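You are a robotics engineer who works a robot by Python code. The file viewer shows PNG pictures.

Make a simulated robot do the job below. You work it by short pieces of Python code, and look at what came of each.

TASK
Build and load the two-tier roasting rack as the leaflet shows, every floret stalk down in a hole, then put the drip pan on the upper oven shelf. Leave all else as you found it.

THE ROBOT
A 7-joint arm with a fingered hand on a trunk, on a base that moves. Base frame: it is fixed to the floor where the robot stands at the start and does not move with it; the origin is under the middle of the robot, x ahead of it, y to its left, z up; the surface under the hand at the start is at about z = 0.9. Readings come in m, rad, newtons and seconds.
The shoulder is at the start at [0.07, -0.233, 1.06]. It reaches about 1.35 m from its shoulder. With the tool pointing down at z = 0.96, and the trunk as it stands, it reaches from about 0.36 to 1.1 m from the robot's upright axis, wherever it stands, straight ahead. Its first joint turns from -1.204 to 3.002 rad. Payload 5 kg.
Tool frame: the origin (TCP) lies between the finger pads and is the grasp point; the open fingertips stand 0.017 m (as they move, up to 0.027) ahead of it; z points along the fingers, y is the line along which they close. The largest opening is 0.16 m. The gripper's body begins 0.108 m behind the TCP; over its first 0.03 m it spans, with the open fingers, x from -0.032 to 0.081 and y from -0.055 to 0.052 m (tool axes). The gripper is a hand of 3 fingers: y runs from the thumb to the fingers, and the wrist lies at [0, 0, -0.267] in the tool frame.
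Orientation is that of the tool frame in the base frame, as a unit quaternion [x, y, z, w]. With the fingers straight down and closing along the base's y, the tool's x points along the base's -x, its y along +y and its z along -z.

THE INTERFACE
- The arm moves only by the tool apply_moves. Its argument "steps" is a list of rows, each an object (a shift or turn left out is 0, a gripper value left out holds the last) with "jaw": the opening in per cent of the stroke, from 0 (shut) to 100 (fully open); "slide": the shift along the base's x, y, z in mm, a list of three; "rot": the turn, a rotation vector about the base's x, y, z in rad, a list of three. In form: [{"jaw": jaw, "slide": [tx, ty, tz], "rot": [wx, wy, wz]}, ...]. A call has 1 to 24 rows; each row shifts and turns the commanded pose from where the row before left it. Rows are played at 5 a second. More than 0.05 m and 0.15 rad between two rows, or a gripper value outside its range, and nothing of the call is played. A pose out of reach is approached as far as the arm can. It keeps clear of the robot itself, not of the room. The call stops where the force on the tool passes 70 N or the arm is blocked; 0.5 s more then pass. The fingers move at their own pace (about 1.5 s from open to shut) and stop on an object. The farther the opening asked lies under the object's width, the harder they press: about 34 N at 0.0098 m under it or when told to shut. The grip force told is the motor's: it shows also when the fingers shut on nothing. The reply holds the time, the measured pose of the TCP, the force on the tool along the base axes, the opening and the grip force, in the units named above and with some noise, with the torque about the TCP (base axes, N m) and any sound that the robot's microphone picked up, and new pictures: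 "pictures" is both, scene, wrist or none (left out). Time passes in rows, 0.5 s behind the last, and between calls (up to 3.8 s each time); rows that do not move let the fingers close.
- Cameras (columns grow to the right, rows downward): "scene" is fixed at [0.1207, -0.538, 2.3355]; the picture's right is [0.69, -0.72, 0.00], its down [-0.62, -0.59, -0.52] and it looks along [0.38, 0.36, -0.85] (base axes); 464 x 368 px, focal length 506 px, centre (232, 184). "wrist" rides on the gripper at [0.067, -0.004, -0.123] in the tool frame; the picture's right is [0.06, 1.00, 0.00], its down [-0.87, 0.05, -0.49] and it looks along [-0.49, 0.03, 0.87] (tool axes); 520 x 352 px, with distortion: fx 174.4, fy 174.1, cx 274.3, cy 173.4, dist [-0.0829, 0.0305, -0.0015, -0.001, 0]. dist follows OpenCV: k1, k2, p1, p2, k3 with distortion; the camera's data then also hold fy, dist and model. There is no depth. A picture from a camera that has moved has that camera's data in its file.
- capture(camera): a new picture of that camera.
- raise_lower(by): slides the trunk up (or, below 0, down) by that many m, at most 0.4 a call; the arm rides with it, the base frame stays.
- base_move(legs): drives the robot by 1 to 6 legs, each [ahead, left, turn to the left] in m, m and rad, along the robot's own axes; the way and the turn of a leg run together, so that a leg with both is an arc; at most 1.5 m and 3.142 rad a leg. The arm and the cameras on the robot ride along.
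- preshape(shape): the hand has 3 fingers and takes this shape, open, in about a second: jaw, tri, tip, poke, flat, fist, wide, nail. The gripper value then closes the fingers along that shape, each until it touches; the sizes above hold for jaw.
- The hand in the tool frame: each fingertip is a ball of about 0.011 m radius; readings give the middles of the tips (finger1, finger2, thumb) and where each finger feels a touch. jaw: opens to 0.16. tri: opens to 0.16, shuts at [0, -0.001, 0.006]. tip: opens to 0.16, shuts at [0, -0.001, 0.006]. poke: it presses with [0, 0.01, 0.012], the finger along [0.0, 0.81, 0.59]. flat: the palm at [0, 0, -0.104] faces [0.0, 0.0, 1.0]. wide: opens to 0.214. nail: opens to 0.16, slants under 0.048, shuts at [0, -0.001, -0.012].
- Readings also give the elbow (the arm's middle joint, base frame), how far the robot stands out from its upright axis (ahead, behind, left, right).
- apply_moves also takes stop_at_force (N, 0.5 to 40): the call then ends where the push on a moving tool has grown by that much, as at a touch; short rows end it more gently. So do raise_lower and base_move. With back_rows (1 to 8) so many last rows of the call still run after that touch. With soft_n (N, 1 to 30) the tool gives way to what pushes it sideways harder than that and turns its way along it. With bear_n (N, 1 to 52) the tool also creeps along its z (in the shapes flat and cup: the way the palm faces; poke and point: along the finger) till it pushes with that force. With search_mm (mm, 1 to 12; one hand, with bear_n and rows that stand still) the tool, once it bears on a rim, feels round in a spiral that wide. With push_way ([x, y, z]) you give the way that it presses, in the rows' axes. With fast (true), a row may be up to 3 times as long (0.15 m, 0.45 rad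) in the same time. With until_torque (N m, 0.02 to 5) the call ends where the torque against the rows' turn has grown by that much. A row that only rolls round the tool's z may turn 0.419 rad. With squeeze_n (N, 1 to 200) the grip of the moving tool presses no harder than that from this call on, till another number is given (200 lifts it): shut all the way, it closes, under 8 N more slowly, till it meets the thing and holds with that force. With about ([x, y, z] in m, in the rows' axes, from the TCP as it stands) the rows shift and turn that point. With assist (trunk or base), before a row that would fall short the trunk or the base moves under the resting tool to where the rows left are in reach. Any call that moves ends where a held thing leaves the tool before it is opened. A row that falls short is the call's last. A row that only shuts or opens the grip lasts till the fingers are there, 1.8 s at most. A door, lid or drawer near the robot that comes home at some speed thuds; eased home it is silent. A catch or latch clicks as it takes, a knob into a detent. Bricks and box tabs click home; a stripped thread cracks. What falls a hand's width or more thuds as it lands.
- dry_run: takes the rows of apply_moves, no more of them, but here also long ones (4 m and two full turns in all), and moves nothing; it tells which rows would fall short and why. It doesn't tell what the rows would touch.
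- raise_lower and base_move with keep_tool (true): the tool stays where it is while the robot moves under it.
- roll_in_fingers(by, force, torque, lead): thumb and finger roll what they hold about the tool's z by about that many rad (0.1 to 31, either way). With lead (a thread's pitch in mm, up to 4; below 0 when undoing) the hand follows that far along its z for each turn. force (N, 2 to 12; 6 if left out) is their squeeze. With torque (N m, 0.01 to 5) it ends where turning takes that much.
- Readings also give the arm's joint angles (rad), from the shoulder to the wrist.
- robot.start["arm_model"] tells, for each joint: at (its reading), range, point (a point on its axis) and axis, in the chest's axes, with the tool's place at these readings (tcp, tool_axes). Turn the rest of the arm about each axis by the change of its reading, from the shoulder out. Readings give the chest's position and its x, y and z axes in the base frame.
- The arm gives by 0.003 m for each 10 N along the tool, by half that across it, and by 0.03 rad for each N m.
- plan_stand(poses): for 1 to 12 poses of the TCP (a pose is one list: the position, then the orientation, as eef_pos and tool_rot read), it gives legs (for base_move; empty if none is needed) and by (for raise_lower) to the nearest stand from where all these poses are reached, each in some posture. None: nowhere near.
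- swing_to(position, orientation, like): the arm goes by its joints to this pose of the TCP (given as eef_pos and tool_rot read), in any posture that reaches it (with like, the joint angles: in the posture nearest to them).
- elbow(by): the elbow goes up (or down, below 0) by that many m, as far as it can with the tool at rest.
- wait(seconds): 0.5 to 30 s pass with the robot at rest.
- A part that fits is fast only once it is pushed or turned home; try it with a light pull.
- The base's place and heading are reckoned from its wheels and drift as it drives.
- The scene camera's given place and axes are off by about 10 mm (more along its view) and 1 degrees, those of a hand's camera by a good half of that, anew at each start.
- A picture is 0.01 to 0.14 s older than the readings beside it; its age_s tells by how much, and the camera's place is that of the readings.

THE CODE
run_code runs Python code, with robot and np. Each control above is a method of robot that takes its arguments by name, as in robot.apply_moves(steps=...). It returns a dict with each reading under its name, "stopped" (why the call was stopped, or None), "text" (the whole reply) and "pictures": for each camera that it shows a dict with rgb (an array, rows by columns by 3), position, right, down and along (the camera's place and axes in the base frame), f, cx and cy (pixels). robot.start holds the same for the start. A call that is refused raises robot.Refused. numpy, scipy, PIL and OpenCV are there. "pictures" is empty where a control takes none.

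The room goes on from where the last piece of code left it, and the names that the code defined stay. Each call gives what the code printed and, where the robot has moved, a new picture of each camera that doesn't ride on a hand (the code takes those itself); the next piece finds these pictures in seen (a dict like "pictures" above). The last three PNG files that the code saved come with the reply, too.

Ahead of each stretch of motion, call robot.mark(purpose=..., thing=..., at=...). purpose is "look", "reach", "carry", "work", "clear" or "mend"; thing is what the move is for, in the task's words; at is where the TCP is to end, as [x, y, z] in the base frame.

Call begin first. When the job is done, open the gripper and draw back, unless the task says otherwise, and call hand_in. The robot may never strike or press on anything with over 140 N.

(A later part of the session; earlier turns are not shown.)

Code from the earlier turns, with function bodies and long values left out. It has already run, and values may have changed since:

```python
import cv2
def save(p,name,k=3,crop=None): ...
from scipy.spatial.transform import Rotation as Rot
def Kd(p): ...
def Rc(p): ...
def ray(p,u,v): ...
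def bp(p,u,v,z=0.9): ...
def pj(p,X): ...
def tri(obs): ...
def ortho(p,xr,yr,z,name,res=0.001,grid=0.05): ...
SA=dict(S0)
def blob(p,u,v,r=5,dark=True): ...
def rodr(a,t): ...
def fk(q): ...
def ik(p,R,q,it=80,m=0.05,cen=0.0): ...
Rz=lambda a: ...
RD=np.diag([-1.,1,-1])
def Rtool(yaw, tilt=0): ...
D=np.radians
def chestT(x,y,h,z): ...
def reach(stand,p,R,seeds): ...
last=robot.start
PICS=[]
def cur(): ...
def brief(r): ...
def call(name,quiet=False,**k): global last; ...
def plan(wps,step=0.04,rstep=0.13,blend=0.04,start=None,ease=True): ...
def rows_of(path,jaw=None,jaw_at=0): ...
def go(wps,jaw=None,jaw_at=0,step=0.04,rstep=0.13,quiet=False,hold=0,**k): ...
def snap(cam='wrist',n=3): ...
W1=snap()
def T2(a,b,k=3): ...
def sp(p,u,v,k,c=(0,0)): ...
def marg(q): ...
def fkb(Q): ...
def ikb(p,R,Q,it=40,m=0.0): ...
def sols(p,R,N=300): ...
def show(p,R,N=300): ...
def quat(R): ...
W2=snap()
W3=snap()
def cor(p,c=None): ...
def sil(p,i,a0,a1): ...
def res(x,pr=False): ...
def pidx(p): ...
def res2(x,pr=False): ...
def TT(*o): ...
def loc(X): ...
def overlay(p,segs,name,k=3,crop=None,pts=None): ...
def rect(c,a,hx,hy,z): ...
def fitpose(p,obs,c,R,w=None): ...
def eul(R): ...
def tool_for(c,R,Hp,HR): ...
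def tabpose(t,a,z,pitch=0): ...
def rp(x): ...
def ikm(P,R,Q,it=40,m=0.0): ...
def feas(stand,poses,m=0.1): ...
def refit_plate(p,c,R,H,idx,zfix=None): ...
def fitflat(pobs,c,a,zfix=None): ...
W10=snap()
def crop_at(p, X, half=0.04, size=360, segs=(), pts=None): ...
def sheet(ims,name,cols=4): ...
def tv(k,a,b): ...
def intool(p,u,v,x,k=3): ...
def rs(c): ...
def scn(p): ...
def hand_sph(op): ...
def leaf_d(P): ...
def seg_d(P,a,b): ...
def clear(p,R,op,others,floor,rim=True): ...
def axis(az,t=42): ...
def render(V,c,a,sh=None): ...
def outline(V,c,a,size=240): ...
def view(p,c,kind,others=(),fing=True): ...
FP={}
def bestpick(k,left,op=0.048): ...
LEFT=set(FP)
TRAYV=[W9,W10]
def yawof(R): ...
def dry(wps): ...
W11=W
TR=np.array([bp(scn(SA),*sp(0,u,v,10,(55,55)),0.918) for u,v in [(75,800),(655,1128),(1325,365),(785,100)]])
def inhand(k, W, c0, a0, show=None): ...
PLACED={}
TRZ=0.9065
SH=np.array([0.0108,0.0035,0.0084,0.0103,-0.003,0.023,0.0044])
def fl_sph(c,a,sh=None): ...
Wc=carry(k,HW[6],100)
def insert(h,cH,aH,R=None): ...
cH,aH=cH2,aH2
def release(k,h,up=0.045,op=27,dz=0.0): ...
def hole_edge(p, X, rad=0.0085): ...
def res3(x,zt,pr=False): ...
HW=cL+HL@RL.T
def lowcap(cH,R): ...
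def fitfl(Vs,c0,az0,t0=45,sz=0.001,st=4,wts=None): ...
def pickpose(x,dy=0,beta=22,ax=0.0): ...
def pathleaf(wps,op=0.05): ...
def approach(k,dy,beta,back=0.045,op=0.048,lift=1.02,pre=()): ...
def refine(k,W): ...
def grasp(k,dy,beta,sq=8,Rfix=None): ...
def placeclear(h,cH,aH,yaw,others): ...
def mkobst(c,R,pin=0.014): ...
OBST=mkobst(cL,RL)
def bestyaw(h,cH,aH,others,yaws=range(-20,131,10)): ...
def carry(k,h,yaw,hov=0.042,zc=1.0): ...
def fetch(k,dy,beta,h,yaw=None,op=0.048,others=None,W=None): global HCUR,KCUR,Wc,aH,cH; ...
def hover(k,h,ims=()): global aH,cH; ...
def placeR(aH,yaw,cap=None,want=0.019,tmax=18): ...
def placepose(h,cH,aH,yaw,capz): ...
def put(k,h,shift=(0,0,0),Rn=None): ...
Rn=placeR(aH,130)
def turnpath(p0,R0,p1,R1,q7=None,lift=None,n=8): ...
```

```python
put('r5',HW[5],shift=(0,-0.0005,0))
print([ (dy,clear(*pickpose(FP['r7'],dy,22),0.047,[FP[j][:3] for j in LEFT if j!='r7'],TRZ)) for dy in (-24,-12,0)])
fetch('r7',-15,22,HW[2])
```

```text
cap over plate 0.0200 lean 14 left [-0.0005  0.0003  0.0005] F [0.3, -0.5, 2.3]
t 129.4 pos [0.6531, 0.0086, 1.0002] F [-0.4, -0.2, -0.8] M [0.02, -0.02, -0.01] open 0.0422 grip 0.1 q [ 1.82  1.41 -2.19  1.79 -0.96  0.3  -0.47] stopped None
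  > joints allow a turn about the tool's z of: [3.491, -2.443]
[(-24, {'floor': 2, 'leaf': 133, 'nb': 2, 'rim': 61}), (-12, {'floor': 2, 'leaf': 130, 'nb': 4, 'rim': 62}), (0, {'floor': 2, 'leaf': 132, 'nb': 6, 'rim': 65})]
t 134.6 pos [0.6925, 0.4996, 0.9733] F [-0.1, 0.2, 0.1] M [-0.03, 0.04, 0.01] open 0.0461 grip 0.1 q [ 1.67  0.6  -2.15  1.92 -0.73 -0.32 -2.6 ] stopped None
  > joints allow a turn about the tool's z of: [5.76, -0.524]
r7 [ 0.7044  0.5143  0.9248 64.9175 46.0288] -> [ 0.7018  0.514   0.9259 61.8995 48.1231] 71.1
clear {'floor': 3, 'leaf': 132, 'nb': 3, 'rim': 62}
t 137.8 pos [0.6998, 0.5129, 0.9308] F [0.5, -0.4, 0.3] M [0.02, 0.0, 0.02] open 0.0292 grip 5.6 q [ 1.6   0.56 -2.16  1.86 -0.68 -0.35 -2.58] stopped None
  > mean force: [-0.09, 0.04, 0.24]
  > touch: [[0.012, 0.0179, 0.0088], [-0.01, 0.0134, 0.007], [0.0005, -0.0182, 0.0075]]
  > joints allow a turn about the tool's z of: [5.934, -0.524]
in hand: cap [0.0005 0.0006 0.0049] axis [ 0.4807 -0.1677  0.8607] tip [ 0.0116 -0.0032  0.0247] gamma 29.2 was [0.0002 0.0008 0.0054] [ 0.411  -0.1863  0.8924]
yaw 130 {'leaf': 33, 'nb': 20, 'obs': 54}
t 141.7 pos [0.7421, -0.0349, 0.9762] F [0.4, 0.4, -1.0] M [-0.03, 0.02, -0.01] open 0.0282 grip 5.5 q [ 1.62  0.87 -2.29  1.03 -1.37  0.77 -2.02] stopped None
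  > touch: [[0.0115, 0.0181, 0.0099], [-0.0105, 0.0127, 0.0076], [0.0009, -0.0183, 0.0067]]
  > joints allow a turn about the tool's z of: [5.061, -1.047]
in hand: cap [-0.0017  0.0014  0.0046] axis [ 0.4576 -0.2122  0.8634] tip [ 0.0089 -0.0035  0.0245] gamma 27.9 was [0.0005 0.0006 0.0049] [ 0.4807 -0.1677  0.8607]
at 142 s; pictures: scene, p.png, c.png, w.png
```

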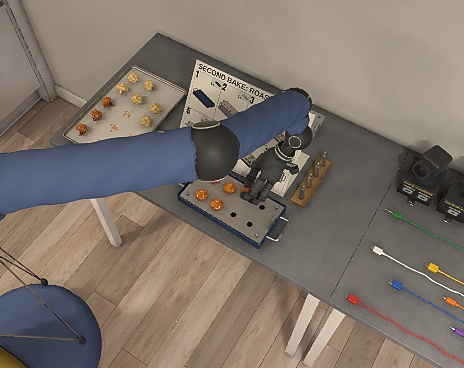

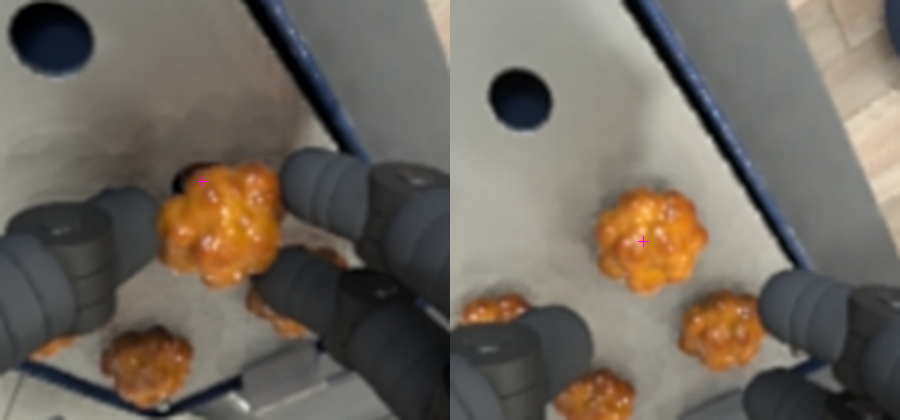

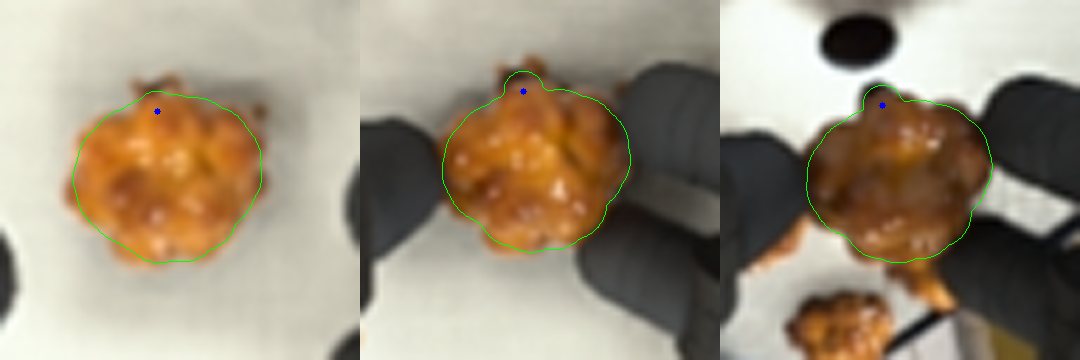

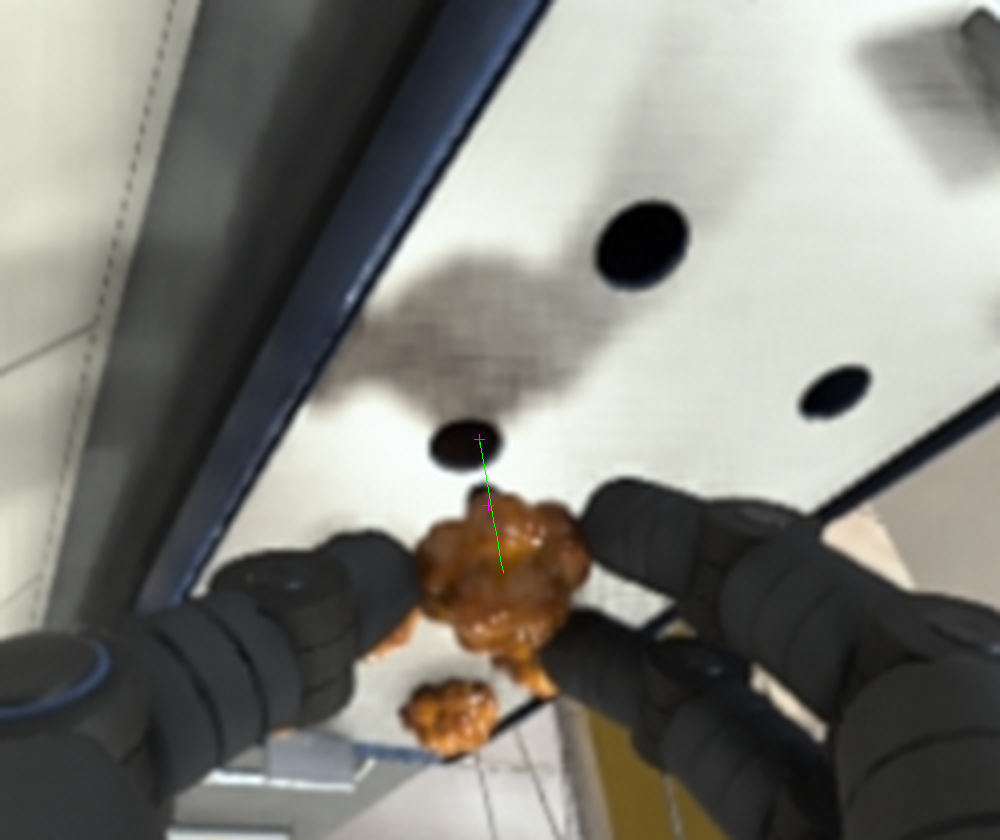

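```python
def seen_hole(W,h):
    pc=cor(W);uv=pj(pc,h)[0];g=np.asarray(W['rgb'],float).mean(2)
    u0,v0=int(round(uv[0])),int(round(uv[1]));r=22
    if min(u0,v0)<r or u0>519-r or v0>351-r:return None
    w=cv2.resize(g[v0-r:v0+r+1,u0-r:u0+r+1],None,fx=4,fy=4,interpolation=cv2.INTER_CUBIC)
    lo=w[72:108,72:108].min();hi=np.percentile(w,70)
    for fr in (0.45,0.3,0.2):
        n,lab,st,cen=cv2.connectedComponentsWithStats((w<lo+fr*(hi-lo)).astype('uint8'))
        c=[i for i in range(1,n) if st[i,0]>0 and st[i,1]>0 and st[i,0]+st[i,2]<180 and st[i,1]+st[i,3]<180 and st[i,4]>800 and np.hypot(*(cen[i]-90))<30]
        if c:
            i=c[0];return bp(pc,u0-r+(cen[i][0]+.5)/4-.5,v0-r+(cen[i][1]+.5)/4-.5,h[2])
    return None
for i in (2,0,1): print(i,seen_hole(Wc,HW[i])-HW[i])
def hover(k,h,ims=()):
    global cH,aH,HSEEN
    cH,aH,i2=inhand(k,Wc,cH,aH);sheet(list(ims)+[i2],'c.png',len(ims)+1)
    s=seen_hole(Wc,h);HSEEN=h if s is None else s
    print('hole seen off by',None if s is None else s-h)
    overlay(Wc,[[HSEEN,HSEEN+[0,0,0.04]]],'w.png',4,(150,20,400,230),pts=[HSEEN,Wc['tcp']+Wc['R']@(cH+aH*SH[5])])
put('r7',seen_hole(Wc,HW[2]),shift=(0,-0.0005,0))
# tray rim from wrist views
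for p in TRAYV[2:]:
    pass
overlay(W11,[list(TR)+[TR[0]]],'w.png',3,(100,0,450,220))
for k in ('r3','r6','r8'):
    for dy in (-48,-36,-24,-12,0,12,24,36): print(k,dy,clear(*pickpose(FP[k],dy,20),0.047,[FP[j][:3] for j in LEFT if j!=k],TRZ))
```

```text
2 [0.0024 0.0015 0.    ]
0 [0.0015 0.0031 0.    ]
1 [0.0012 0.0028 0.    ]
cap over plate 0.0200 lean 3 left [0.0004 0.0003 0.0009] F [-1.4, 0.2, -0.7]
t 146.8 pos [0.7502, -0.0386, 1.0007] F [0.4, -0.8, 0.1] M [-0.02, -0.01, 0.0] open 0.0435 grip 0.1 q [ 1.67  0.86 -2.34  1.02 -1.39  0.81 -2.04] stopped None
  > joints allow a turn about the tool's z of: [5.061, -1.047]
r3 -48 {'floor': 4, 'leaf': 251, 'nb': 14, 'rim': 2}
r3 -36 {'floor': 4, 'leaf': 260, 'nb': 24, 'rim': 2}
r3 -24 {'floor': 4, 'leaf': 264, 'nb': 33, 'rim': -3}
r3 -12 {'floor': 4, 'leaf': 261, 'nb': 42, 'rim': -5}
r3 0 {'floor': 4, 'leaf': 262, 'nb': 40, 'rim': -7}
r3 12 {'floor': 4, 'leaf': 265, 'nb': 31, 'rim': -7}
r3 24 {'floor': 4, 'leaf': 272, 'nb': 21, 'rim': -6}
r3 36 {'floor': 4, 'leaf': 281, 'nb': 12, 'rim': -3}
r6 -48 {'floor': 4, 'leaf': 203, 'nb': -12, 'rim': 4}
r6 -36 {'floor': 4, 'leaf': 209, 'nb': -6, 'rim': 3}
r6 -24 {'floor': 4, 'leaf': 218, 'nb': 3, 'rim': 2}
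r6 -12 {'floor': 4, 'leaf': 232, 'nb': 12, 'rim': 1}
r6 0 {'floor': 4, 'leaf': 231, 'nb': 21, 'rim': -3}
r6 12 {'floor': 4, 'leaf': 232, 'nb': 29, 'rim': -5}
r6 24 {'floor': 4, 'leaf': 237, 'nb': 25, 'rim': -6}
r6 36 {'floor': 4, 'leaf': 244, 'nb': 18, 'rim': -6}
r8 -48 {'floor': 4, 'leaf': 278, 'nb': -2, 'rim': -6}
r8 -36 {'floor': 4, 'leaf': 281, 'nb': -5, 'rim': 0}
r8 -24 {'floor': 4, 'leaf': 281, 'nb': -4, 'rim': 6}
r8 -12 {'floor': 4, 'leaf': 277, 'nb': -5, 'rim': 13}
r8 0 {'floor': 4, 'leaf': 271, 'nb': -11, 'rim': 7}
r8 12 {'floor': 4, 'leaf': 265, 'nb': -13, 'rim': 2}
r8 24 {'floor': 4, 'leaf': 258, 'nb': -8, 'rim': -3}
r8 36 {'floor': 4, 'leaf': 252, 'nb': 0, 'rim': -4}
at 147 s; pictures: scene, p.png, w.png
```

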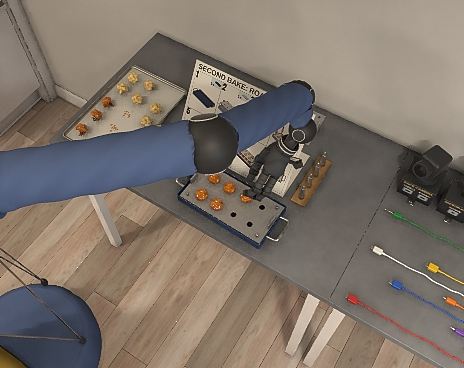

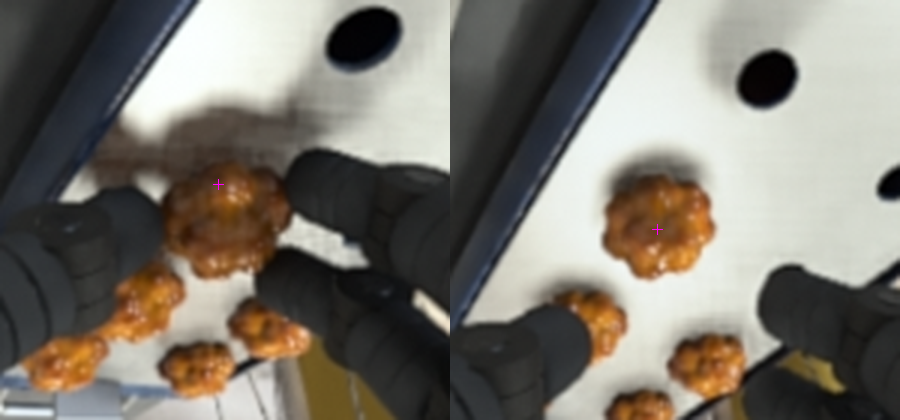

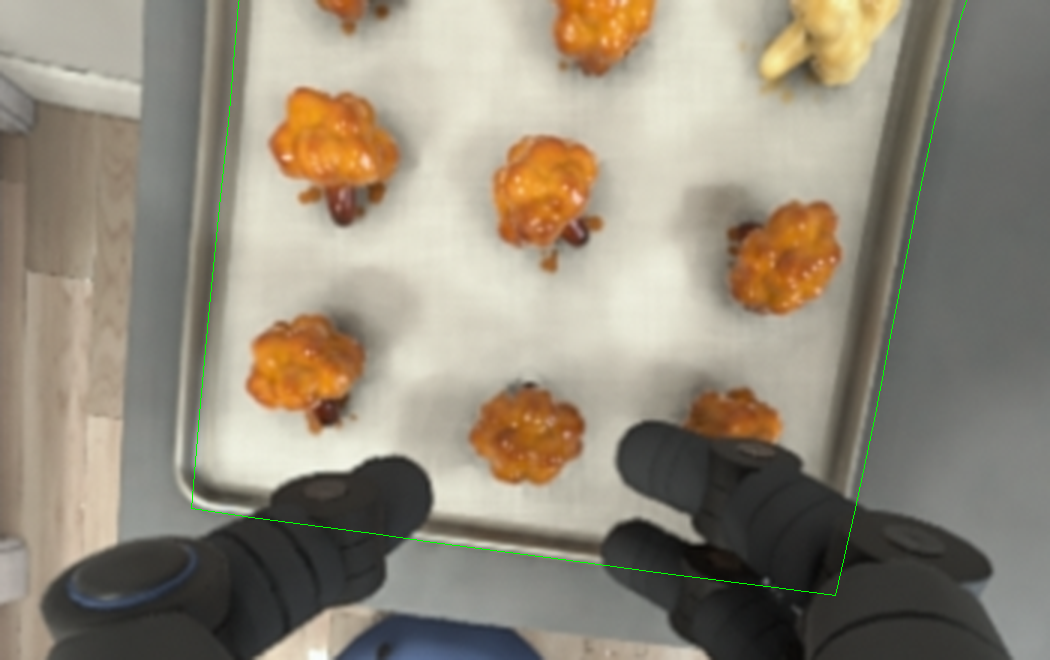

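```python
zr=0.921
Lp=np.array([bp(cor(p),*sp(0,u,v,k),zr) for p,u,v,k in [(W11,326,200,2),(W11,337,20,2),(W11,321,300,2),(W10,1000,795,3),(W10,850,897,3),(W10,770,945,3)]])
Rp=np.array([bp(cor(p),*sp(0,u,v,k),zr) for p,u,v,k in [(W11,803,150,2),(W11,828,30,2),(W10,770,388,3),(W10,700,465,3)]])
Np=np.array([bp(cor(p),*sp(0,u,v,k),zr) for p,u,v,k in [(W11,530,361,2),(W11,350,336,2),(W10,950,358,3),(W10,900,308,3)]])
Fp=np.array([bp(cor(p),*sp(0,u,v,k),zr) for p,u,v,k in [(W10,600,880,3),(W10,700,935,3)]])
at=D(11.5)
for A in (Lp,Rp,Np,Fp): print((A@Rz(at))[:,:2].ravel())
print(TR@Rz(at))
vl,vr,un,uf=(Lp@Rz(at))[:,1].mean(),(Rp@Rz(at))[:,1].mean(),(Np@Rz(at))[:,0].mean(),(Fp@Rz(at))[:,0].mean()
TR=np.array([[un,vl,zr],[un,vr,zr],[uf,vr,zr],[uf,vl,zr]])@Rz(at).T
for k in ('r3','r6','r8'):
    for dy in (-36,-24,-12,0,24,36): print(k,dy,clear(*pickpose(FP[k],dy,20),0.047,[FP[j][:3] for j in LEFT if j!=k],TRZ))
```

```text
[0.6747 0.4967 0.7642 0.498  0.6209 0.4955 0.7534 0.5007 0.883  0.4958 0.96   0.4891]
[0.7416 0.2425 0.8022 0.2433 0.6625 0.2398 0.7107 0.2382]
[0.6033 0.3763 0.6032 0.4777 0.5998 0.2896 0.6    0.259 ]
[0.9834 0.36   0.9846 0.4447]
[[0.5993 0.4924 0.918 ]
 [0.5997 0.2375 0.918 ]
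 [0.9901 0.2375 0.918 ]
 [0.9897 0.486  0.918 ]]
r3 -36 {'floor': 4, 'leaf': 260, 'nb': 24, 'rim': 1}
r3 -24 {'floor': 4, 'leaf': 264, 'nb': 33, 'rim': -1}
r3 -12 {'floor': 4, 'leaf': 261, 'nb': 42, 'rim': -4}
r3 0 {'floor': 4, 'leaf': 262, 'nb': 40, 'rim': -5}
r3 24 {'floor': 4, 'leaf': 272, 'nb': 21, 'rim': -4}
r3 36 {'floor': 4, 'leaf': 281, 'nb': 12, 'rim': -2}
r6 -36 {'floor': 4, 'leaf': 209, 'nb': -6, 'rim': 4}
r6 -24 {'floor': 4, 'leaf': 218, 'nb': 3, 'rim': 3}
r6 -12 {'floor': 4, 'leaf': 232, 'nb': 12, 'rim': 3}
r6 0 {'floor': 4, 'leaf': 231, 'nb': 21, 'rim': 0}
r6 24 {'floor': 4, 'leaf': 237, 'nb': 25, 'rim': -4}
r6 36 {'floor': 4, 'leaf': 244, 'nb': 18, 'rim': -3}
r8 -36 {'floor': 4, 'leaf': 281, 'nb': -5, 'rim': 3}
r8 -24 {'floor': 4, 'leaf': 281, 'nb': -4, 'rim': 10}
r8 -12 {'floor': 4, 'leaf': 277, 'nb': -5, 'rim': 18}
r8 0 {'floor': 4, 'leaf': 271, 'nb': -11, 'rim': 11}
r8 24 {'floor': 4, 'leaf': 258, 'nb': -8, 'rim': 1}
r8 36 {'floor': 4, 'leaf': 252, 'nb': 0, 'rim': -3}
at 147 s; pictures: none, as the robot has not moved
```

```python
fetch('r6',-15,20,HW[3])
```

```text
t 151.3 pos [0.6452, 0.5817, 0.9734] F [-0.3, 1.1, 0.4] M [-0.04, -0.02, 0.01] open 0.0477 grip 0.0 q [ 1.52  0.3  -1.93  1.43 -1.23  0.34  1.47] stopped None
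  > joints allow a turn about the tool's z of: [1.571, -4.712]
r6 [   0.6285    0.5854    0.9266 -172.3874   44.5499] -> [   0.628     0.5858    0.9258 -165.3911   48.0897] 67.8
clear {'floor': 3, 'leaf': 233, 'nb': 16, 'rim': 2}
t 154.7 pos [0.6312, 0.5856, 0.9299] F [-0.9, 0.1, 2.2] M [0.02, 0.02, -0.02] open 0.0289 grip 5.5 q [ 1.48  0.26 -1.97  1.4  -1.21  0.31  1.36] stopped None
  > mean force: [-0.08, 0.19, 0.34]
  > touch: [[0.0143, 0.0165, 0.0079], [-0.0118, 0.0107, 0.0067], [-0.0002, -0.02, 0.006]]
  > joints allow a turn about the tool's z of: [1.745, -4.712]
in hand: cap [ 0.0011 -0.002   0.0044] axis [ 0.4626 -0.2362  0.8546] tip [ 0.0118 -0.0074  0.024 ] gamma 28.4 was [0.0016 0.0001 0.0049] [ 0.449  -0.1979  0.8713]
yaw 50 {'leaf': 129, 'nb': 7, 'obs': 44}
t 158.5 pos [0.6661, -0.0462, 0.9758] F [0.5, 0.1, 0.4] M [0.0, -0.01, -0.01] open 0.0289 grip 8.0 q [ 1.62  1.5  -2.1   1.72 -0.71  0.31 -0.43] stopped None
  > touch: [[0.0138, 0.0156, 0.0077], [-0.0111, 0.0108, 0.0068], [0.0001, -0.0194, 0.0064]]
  > joints allow a turn about the tool's z of: [3.316, -2.618]
in hand: cap [ 0.0008 -0.0003  0.0043] axis [ 0.5014 -0.2384  0.8317] tip [ 0.0124 -0.0058  0.0234] gamma 31.1 was [ 0.0011 -0.002   0.0044] [ 0.4626 -0.2362  0.8546]
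hole seen off by [-0.0007  0.0008  0.    ]
at 158 s; pictures: scene, c.png, w.png
```

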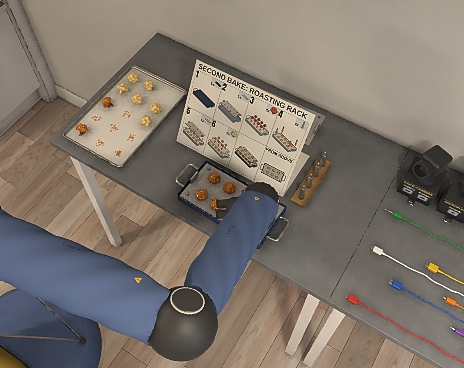

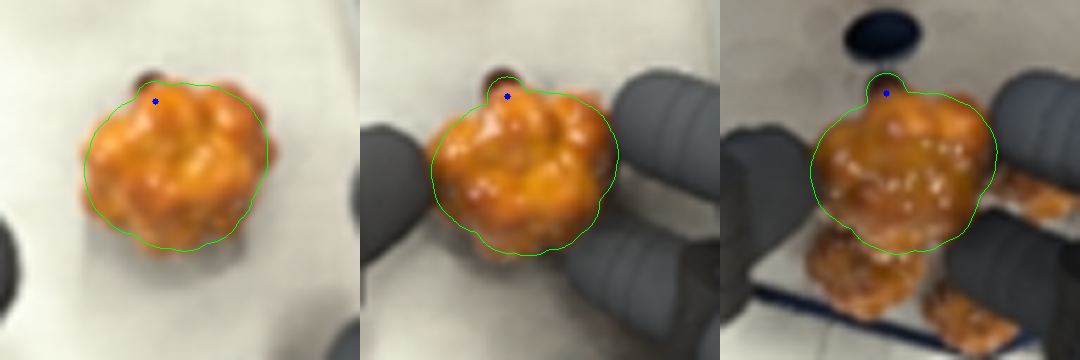

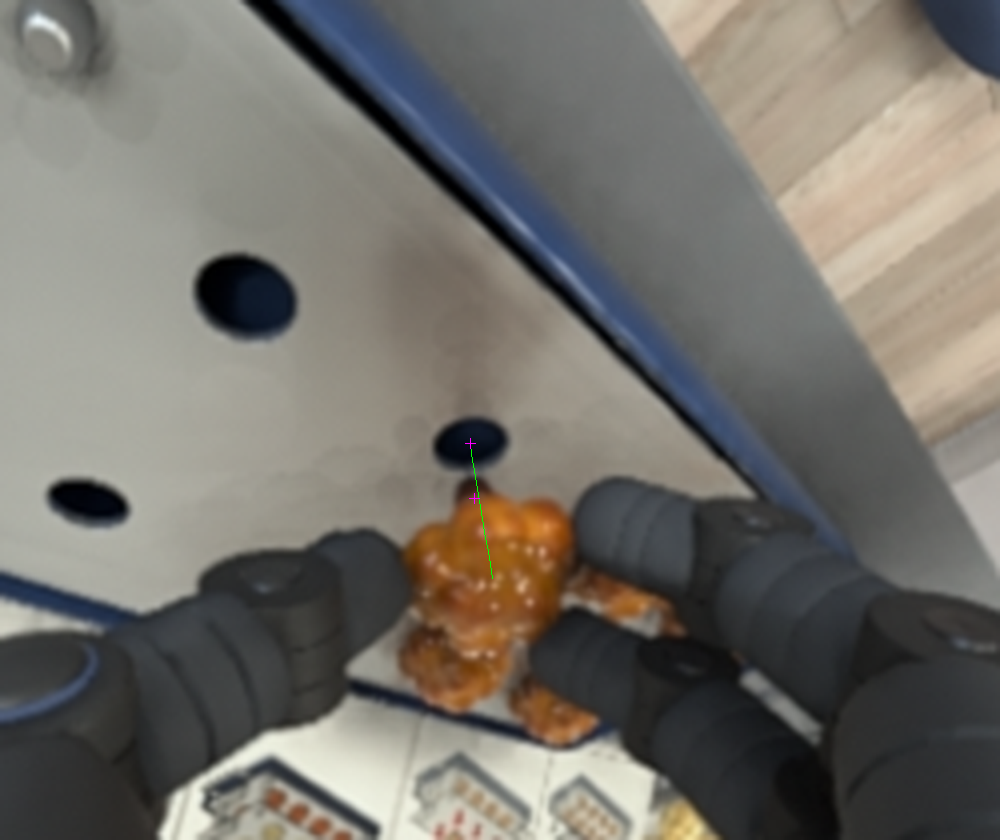

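```python
put('r6',HSEEN)
cs=[(dy,clear(*pickpose(FP['r8'],dy,22),0.047,[FP[j][:3] for j in LEFT if j!='r8'],TRZ)) for dy in (-24,-12,0)];print(cs)
dy,c=max(cs,key=lambda t:min(t[1]['nb'],t[1]['rim'],6)-0.01*abs(t[0]+12))
assert min(c['nb'],c['rim'])>=1
fetch('r8',dy,22,HW[0])
```

```text
cap over plate 0.0183 lean 5 left [-0.0007 -0.0001  0.0014] F [-0.4, 0.3, -0.9]
t 163.1 pos [0.6614, -0.0518, 1.0015] F [0.9, 0.3, -0.3] M [0.03, -0.02, 0.01] open 0.0428 grip 0.1 q [ 1.62  1.53 -2.05  1.74 -0.78  0.31 -0.44] stopped None
  > joints allow a turn about the tool's z of: [3.316, -2.443]
[(-24, {'floor': 3, 'leaf': 284, 'nb': 11, 'rim': 9}), (-12, {'floor': 3, 'leaf': 277, 'nb': 17, 'rim': 17}), (0, {'floor': 3, 'leaf': 271, 'nb': 25, 'rim': 11})]
t 167.0 pos [0.6836, 0.6232, 0.9721] F [-0.3, 0.6, 0.5] M [0.0, 0.04, 0.02] open 0.0467 grip 0.0 q [ 1.69 -0.09 -2.26  1.4  -1.26  0.13 -0.29] stopped None
  > joints allow a turn about the tool's z of: [3.316, -2.793]
r8 [  0.6874   0.6054   0.9264 -55.6223  45.0056] -> [  0.6877   0.607    0.9256 -62.7019  48.5516] 66.7
clear {'floor': 2, 'leaf': 282, 'nb': 14, 'rim': 11}
t 170.3 pos [0.6898, 0.6083, 0.9304] F [0.0, 0.5, 1.0] M [-0.02, -0.02, 0.03] open 0.0301 grip 5.6 q [ 1.62 -0.08 -2.28  1.33 -1.26  0.12 -0.23] stopped None
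  > mean force: [0.14, 0.02, 0.14]
  > touch: [[0.0112, 0.0197, 0.0073], [-0.0094, 0.0145, 0.0069], [-0.0008, -0.0164, 0.0056]]
  > joints allow a turn about the tool's z of: [3.316, -2.793]
in hand: cap [-0.0007  0.0037  0.0045] axis [ 0.4959 -0.2065  0.8434] tip [ 0.0107 -0.0011  0.0239] gamma 30.5 was [-0.0012  0.0024  0.0048] [ 0.4286 -0.1558  0.89  ]
yaw 110 {'leaf': 34, 'nb': 32, 'obs': 11}
t 174.6 pos [0.7528, -0.0943, 0.9759] F [-0.2, 0.3, 0.2] M [0.0, 0.01, 0.01] open 0.0289 grip 8.1 q [ 1.59  0.97 -2.27  0.96 -1.27  0.88 -1.8 ] stopped None
  > touch: [[0.0107, 0.0193, 0.0075], [-0.0095, 0.015, 0.0079], [-0.0012, -0.0158, 0.0057]]
  > joints allow a turn about the tool's z of: [4.887, -1.396]
in hand: cap [0.0009 0.0052 0.0047] axis [ 0.4949 -0.2218  0.8402] tip [0.0123 0.     0.0241] gamma 30.5 was [-0.0007  0.0037  0.0045] [ 0.4959 -0.2065  0.8434]
hole seen off by [ 0.0018 -0.0001  0.    ]
at 175 s; pictures: scene, p.png, c.png, w.png
```

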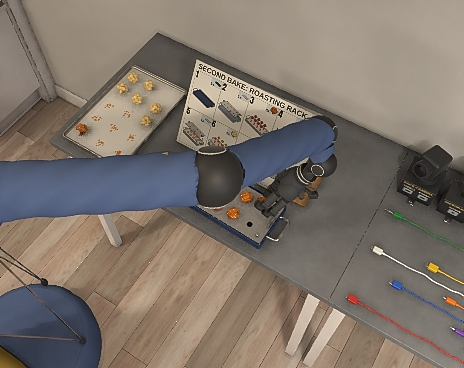

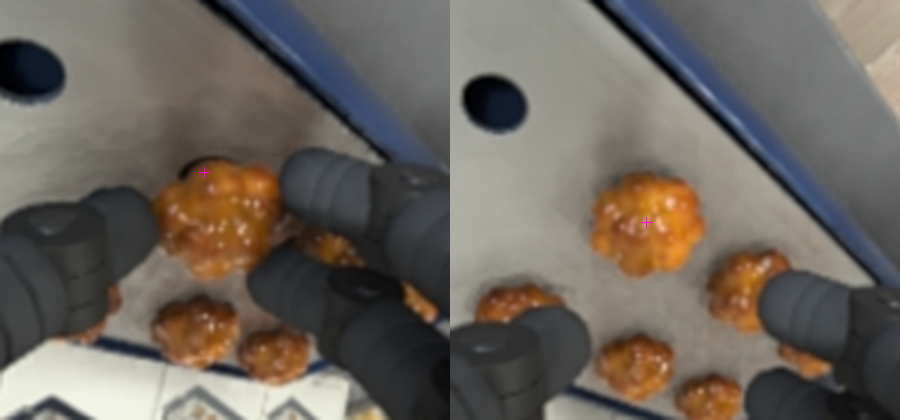

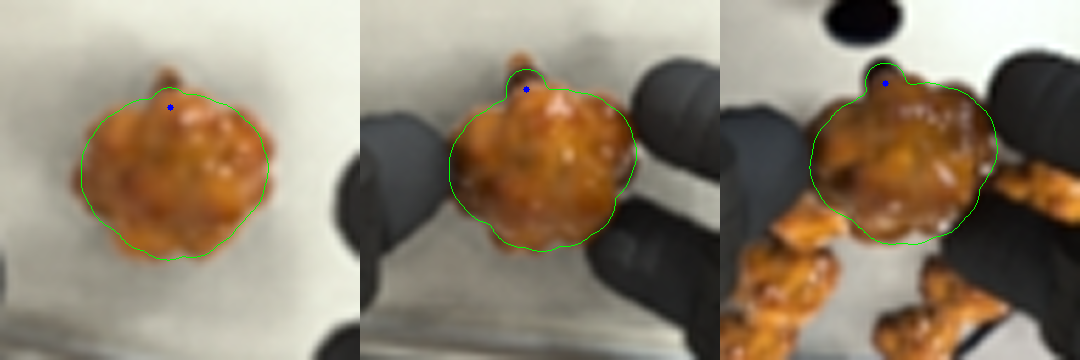

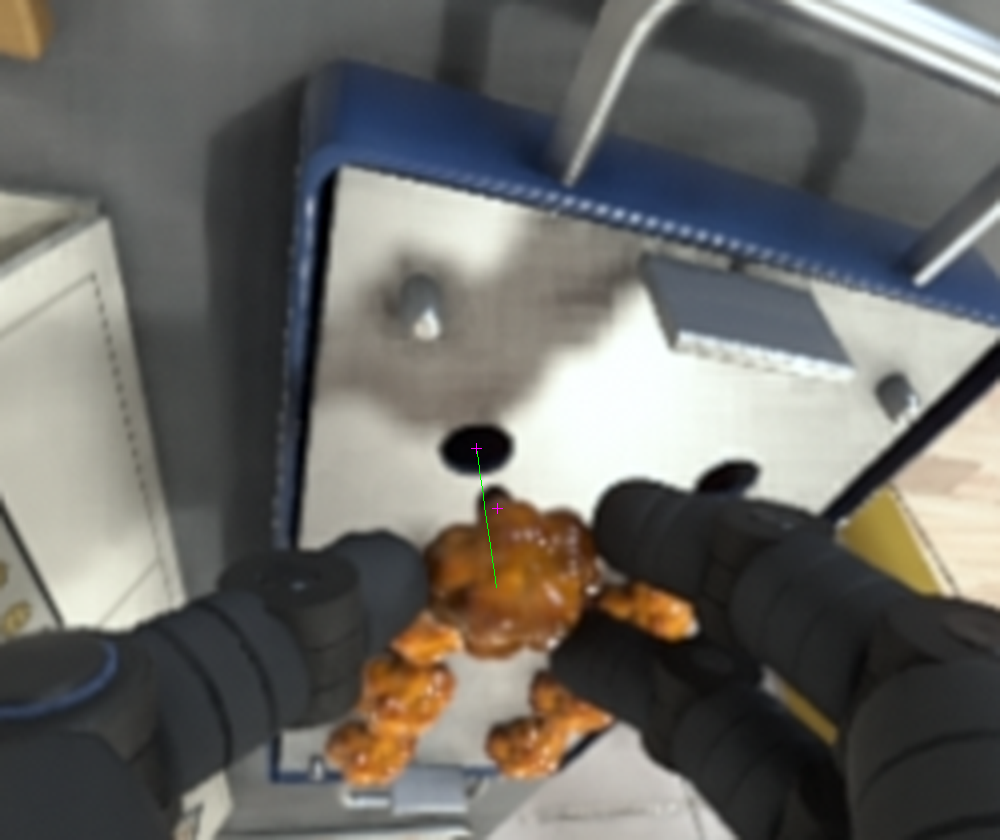

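```python
def t3(a): return tri([(cor(p),*sp(0,u,v,k,c)) for p,k,c,u,v in a])
c1=(195,110);c2=(210,160)
P1=[t3([(W1,8,c1,1370,862),(W2,8,c2,451,648),(W3,3,(0,0),598,777)]),t3([(W1,8,c1,1287,1070),(W2,8,c2,333,718)]),t3([(W1,8,c1,1212,1235),(W2,8,c2,226,778)]),t3([(W1,8,c1,1145,1368),(W2,8,c2,123,838),(W3,3,(0,0),226,757)])]
for X in P1:print(X)
print(t3([(W1,8,c1,1228,632),(W2,8,c2,455,490),(W3,3,(0,0),640,660)]),t3([(W1,8,c1,1340,810),(W2,8,c2,451,618),(W3,3,(0,0),609,748)]))
POST=[X[0]+[-0.001,-0.007,0] for X in P1]
p,R=cur();S=hand_sph(0.04);P=p+[0,0,-0.023]+S[:,:3]@R.T
print([round((seg_d(P,X,X-[0,0,0.08])-S[:,3]).min()-0.008,3) for X in POST])
```

```text
(array([ 0.8722, -0.1477,  0.9874]), [array([0.3, 0.6]), array([-0. ,  0.1]), array([ 0.7, -0.7])])
(array([ 0.9272, -0.1296,  0.9808]), [array([-0.3, -0.3]), array([0.1, 0.2])])
(array([ 0.9742, -0.1219,  0.9833]), [array([-0.7, -0.6]), array([0.2, 0.5])])
(array([ 1.0258, -0.1108,  0.9831]), [array([-0.6, -0.1]), array([0.3, 0.4]), array([ 0.2, -0.4])])
(array([ 0.8751, -0.1436,  0.9169]), [array([-0.3,  0.2]), array([0.2, 0.3]), array([ 0.3, -0.5])]) (array([ 0.8732, -0.1461,  0.9734]), [array([0. , 0.5]), array([ 0.2, -0.2]), array([-0., -0.])])
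[np.float64(0.046), np.float64(0.085), np.float64(0.128), np.float64(0.177)]
at 175 s; pictures: none, as the robot has not moved
```

```python
OBST+=[(X,X-[0,0,0.08],0.02) for X in POST]
put('r8',HSEEN,shift=(0,-0.0005,0))
fetch('r3',-36,20,HW[1],op=0.047)
```

```text
cap over plate 0.0182 lean 4 left [ 0.0027 -0.0001  0.0012] F [-1.0, -0.2, 1.5]
t 179.8 pos [0.7605, -0.0998, 0.9973] F [0.7, -0.1, 0.7] M [0.0, 0.01, 0.01] open 0.0432 grip 0.0 q [ 1.63  0.96 -2.3   0.94 -1.31  0.9  -1.83] stopped None
  > joints allow a turn about the tool's z of: [4.887, -1.222]
t 184.8 pos [0.5719, 0.5691, 0.9755] F [0.5, 0.5, -0.2] M [0.01, -0.01, -0.01] open 0.0465 grip 0.1 q [ 1.52  0.37 -1.92  1.66 -1.18  0.27  1.66] stopped None
  > joints allow a turn about the tool's z of: [1.396, -4.887]
r3 [   0.5552    0.5734    0.9271 -153.8151   46.3653] -> [   0.5535    0.5726    0.9258 -147.3794   48.0671] 73.2
clear {'floor': 3, 'leaf': 267, 'nb': 148, 'rim': 1}
t 187.6 pos [0.5558, 0.5706, 0.9312] F [0.1, 0.4, -0.1] M [0.01, -0.01, 0.01] open 0.0272 grip 7.7 q [ 1.48  0.33 -1.96  1.63 -1.17  0.23  1.56] stopped None
  > mean force: [-0.08, 0.01, 0.18]
  > touch: [[0.0119, 0.0162, 0.0077], [-0.0088, 0.0177, 0.0056], [0.0005, -0.0141, 0.0029]]
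  > joints allow a turn about the tool's z of: [1.571, -4.712]
in hand: cap [0.0004 0.0035 0.0054] axis [ 0.3258 -0.4797  0.8147] tip [ 0.0079 -0.0075  0.0242] gamma 21.8 was [0.0004 0.0019 0.0059] [ 0.3376 -0.434   0.8352]
yaw 10 {'leaf': 145, 'nb': 6, 'obs': 6}
t 192.5 pos [0.6756, -0.1055, 0.9758] F [0.2, 0.4, -0.3] M [-0.04, 0.0, 0.0] open 0.0257 grip 7.9 q [ 1.56  1.56 -2.02  1.76 -0.71  0.09  0.15] stopped None
  > touch: [[0.0126, 0.0159, 0.0085], [-0.0095, 0.0172, 0.0064], [0.0008, -0.0152, 0.0046]]
  > joints allow a turn about the tool's z of: [2.793, -3.142]
in hand: cap [-0.0019  0.0048  0.0051] axis [ 0.317  -0.5089  0.8004] tip [ 0.0054 -0.0069  0.0235] gamma 21.6 was [0.0004 0.0035 0.0054] [ 0.3258 -0.4797  0.8147]
hole seen off by [-0.0009  0.0032  0.    ]
at 193 s; pictures: scene, p.png, c.png, w.png
```

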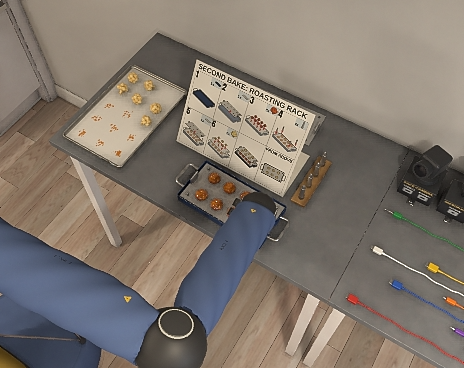

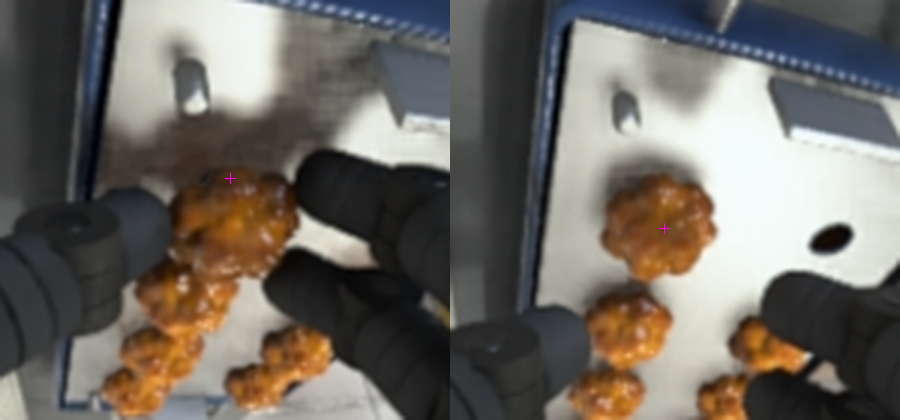

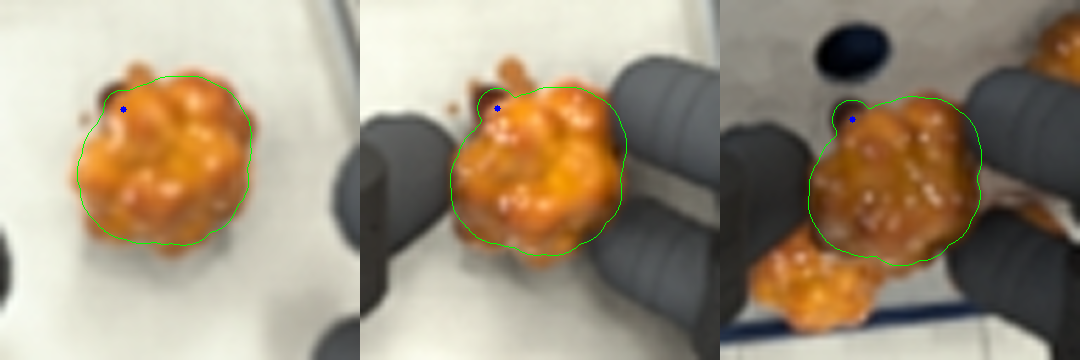

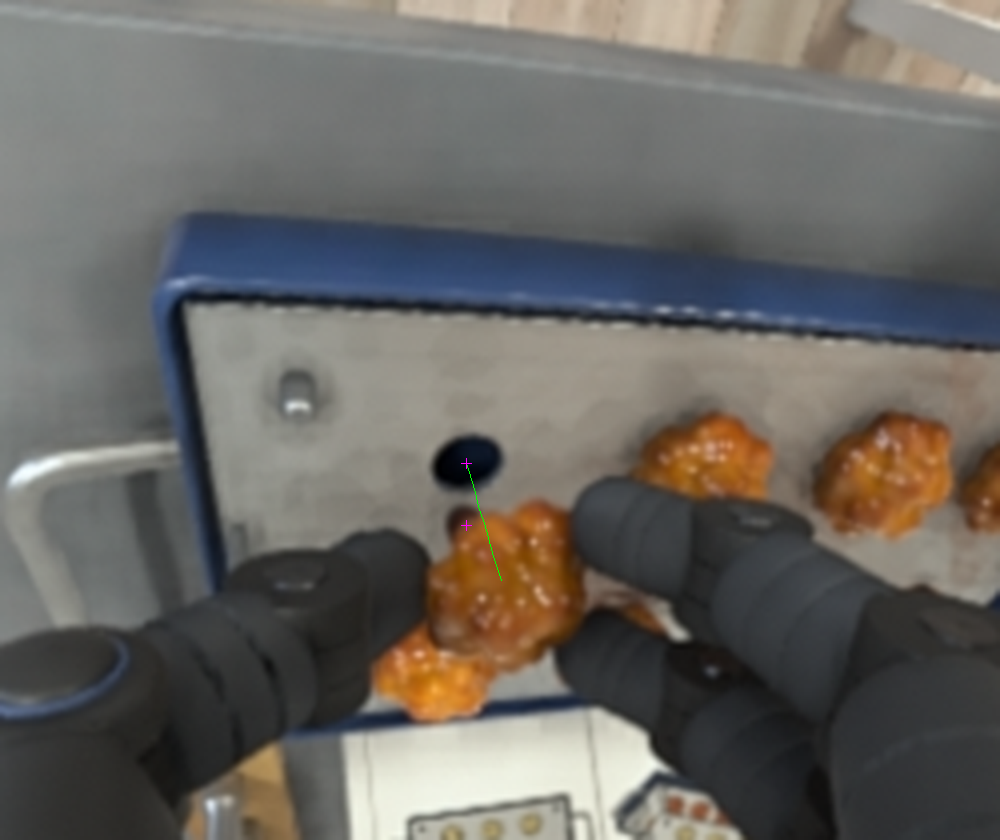

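```python
put('r3',HSEEN)
Wl=PICS[-1];save(Wl,'w.png',3)
```

```text
cap over plate 0.0207 lean 17 left [ 0.0008 -0.0005  0.0012] F [-0.2, -0.9, -0.2]
t 197.1 pos [0.6679, -0.1083, 1.0018] F [0.1, 0.4, 0.8] M [-0.04, -0.02, -0.03] open 0.0426 grip 0.0 q [ 1.56  1.6  -1.97  1.79 -0.76  0.1   0.15] stopped None
  > joints allow a turn about the tool's z of: [2.793, -3.142]
at 197 s; pictures: scene, p.png, w.png
```

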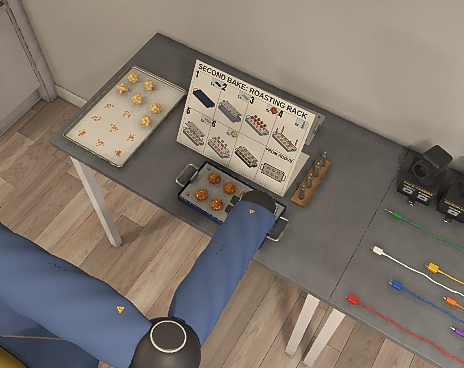

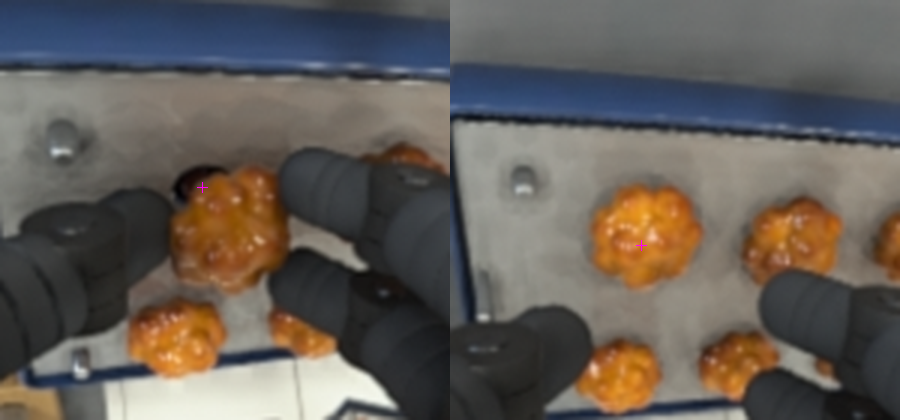

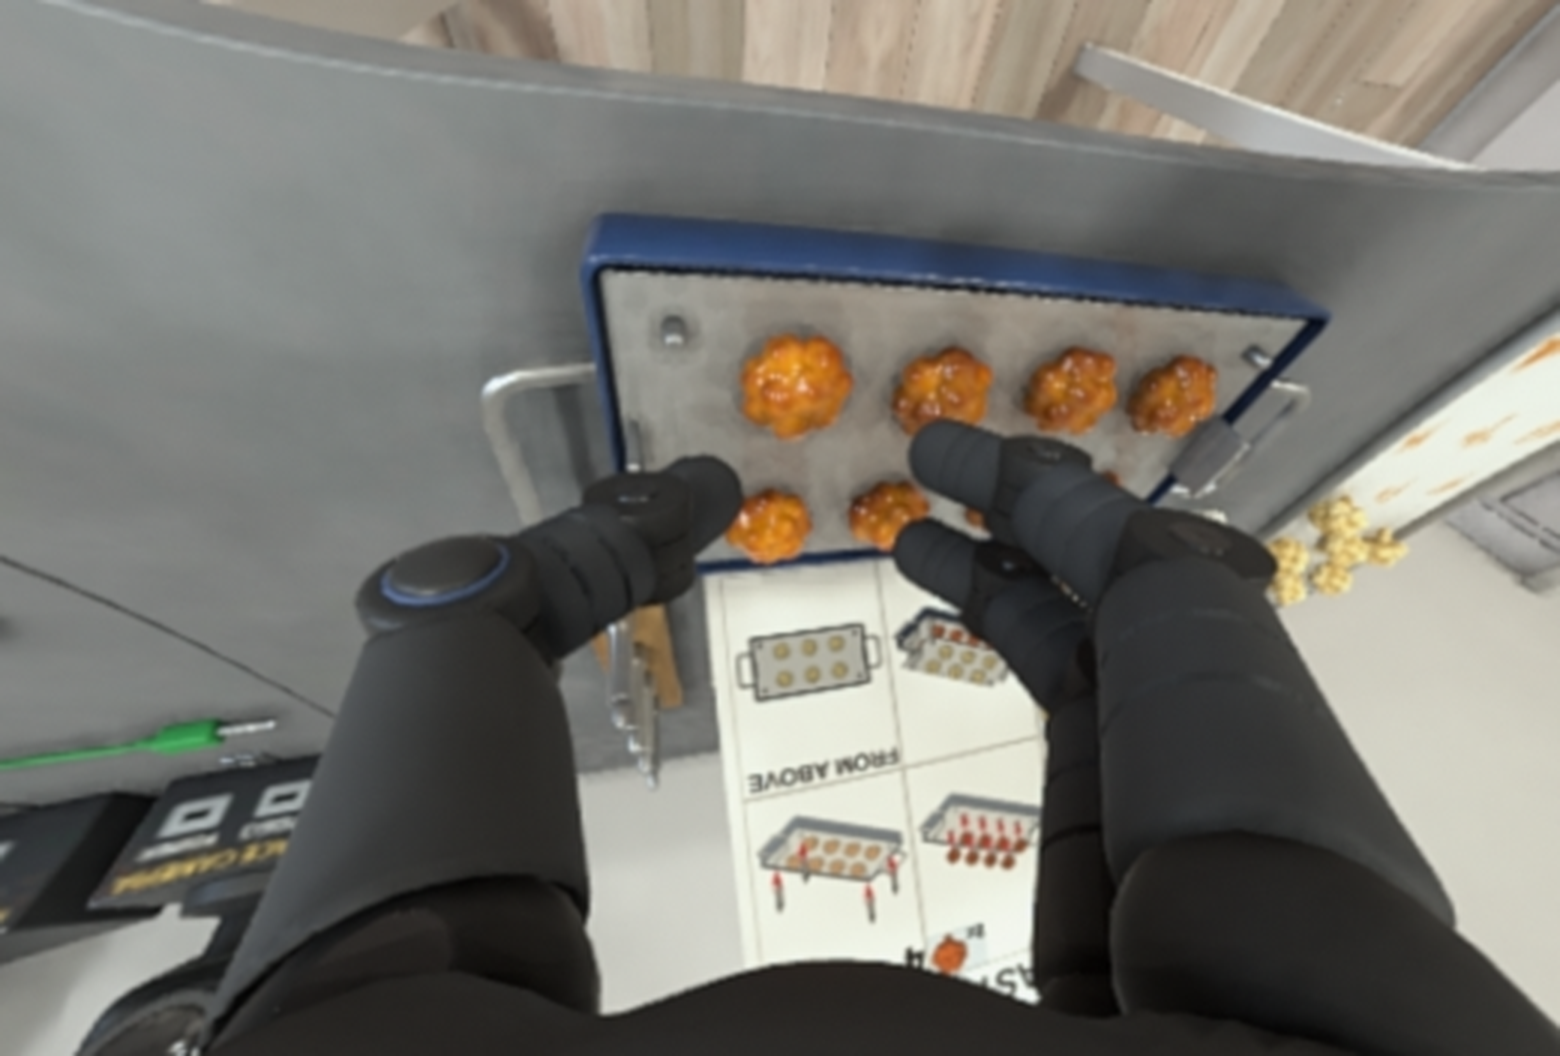

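```python
sh0=np.array([-0.001,-0.007,0])
U=[bp(cor(W2),*sp(0,u,v,8,c2),0.903)+sh0 for u,v in [(238,828),(298,898),(200,957),(412,962),(316,1017),(228,791),(28,917)]];print(np.array(U))
print(t3([(W1,8,c1,1312,1212),(W2,8,c2,238,828)]),t3([(W3,3,(0,0),230,791),(W2,8,c2,200,957)]),t3([(W3,3,(0,0),80,723),(W2,8,c2,28,917),(W1,8,c1,1155,1436)]))
print([bp(scn(SA),*sp(0,u,v,9,(270,105)),0.903) for u,v in [(443,107),(503,101),(345,365)]])
print('wall/table back edge',[bp(scn(SA),*sp(0,u,v,3),0.9) for u,v in [(475,97),(1228,447)]])
def hand_sph(op):
    t=op/2+0.011;S=[]
    for x,s in [(0.015,1),(-0.015,1),(0,-1)]:
        ch=[(t,0.0057,0.011),(t+0.013*(1 if op<0.1 else 0.3),-0.015,0.0125),(min(0.073,0.05+0.45*(t-0.011)),-0.055,0.016),(0.04,-0.11,0.018)]
        for a,b in zip(ch[:-1],ch[1:]):
            for f_ in (0,.33,.66): c=np.array(a)*(1-f_)+np.array(b)*f_;S.append([x,s*c[0]-0.0005,c[1],c[2]])
    S+=[[0.06,0,-0.135,0.028],[0,0.025,-0.125,0.036],[0,-0.025,-0.125,0.036],[0,0.025,-0.16,0.036],[0,-0.025,-0.16,0.036],[0,0,-0.2,0.048],[0,0,-0.235,0.05],[0,0,-0.267,0.055]]
    return np.array(S)
for i in range(4):
    out=[]
    for yaw in range(-20,200,10):
        for tilt in (0,8,14):
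            R=Rtool(D(yaw),D(tilt));p=np.r_[POST[i][:2],0.963]-R@[0,0.003,0.0057];S=hand_sph(0.028);P=p+S[:,:3]@R.T
            lf=min((leaf_d(P+[0,0,dz])-S[:,3]).min() for dz in (0,0.03,0.06));nb=min([(seg_d(P,X,X-[0,0,0.08])-S[:,3]).min()-0.005 for X in POST[i+1:]]+[1])
            out.append((min(lf-0.008,nb,0.012)-tilt*0.0002,yaw,tilt,round(lf*1000),round(nb*1000)))
    print(i,[o[1:] for o in sorted(out,reverse=True)[:8]])
```

```text
[[ 1.0698 -0.0099  0.903 ]
 [ 1.0777  0.0485  0.903 ]
 [ 1.1481  0.0682  0.903 ]
 [ 1.0609  0.1212  0.903 ]
 [ 1.1305  0.1421  0.903 ]
 [ 1.0577 -0.0341  0.903 ]
 [ 1.1994  0.0017  0.903 ]]
(array([1.076 , 0.0029, 0.8979]), [array([0.1, 0.1]), array([-0., -0.])]) (array([1.1406, 0.0664, 0.9089]), [array([-0.6,  0.2]), array([ 0.2, -0.1])]) (array([1.1954, 0.0053, 0.9073]), [array([ 0.8, -0.4]), array([0.1, 0.3]), array([-0.3,  0. ])])
[array([1.1727, 0.0133, 0.903 ]), array([ 1.1914, -0.0021,  0.903 ]), array([ 1.049 , -0.0376,  0.903 ])]
wall/table back edge [array([1.0672, 0.7513, 0.9   ]), array([ 1.2781, -0.2977,  0.9   ])]
0 [(70, 0, 23, 19), (60, 0, 20, 26), (80, 0, 27, 12), (80, 8, 27, 14), (70, 8, 24, 21), (60, 8, 20, 28), (80, 14, 28, 16), (70, 14, 24, 23)]
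1 [(140, 14, 18, 9), (130, 8, 13, 4), (80, 14, 13, 4), (150, 14, 11, 16), (80, 8, 9, 1), (130, 14, 25, 2), (140, 8, 8, 11), (80, 0, 4, -1)]
2 [(150, 14, 23, 17), (140, 14, 29, 9), (160, 14, 17, 24), (140, 8, 15, 12), (130, 8, 21, 5), (80, 14, 13, 9), (150, 8, 10, 19), (130, 14, 34, 2)]
3 [(190, 8, 27, 1000), (180, 8, 32, 1000), (170, 8, 37, 1000), (160, 8, 40, 1000), (150, 8, 41, 1000), (140, 8, 42, 1000), (130, 8, 42, 1000), (120, 8, 41, 1000)]
at 197 s; pictures: none, as the robot has not moved
```

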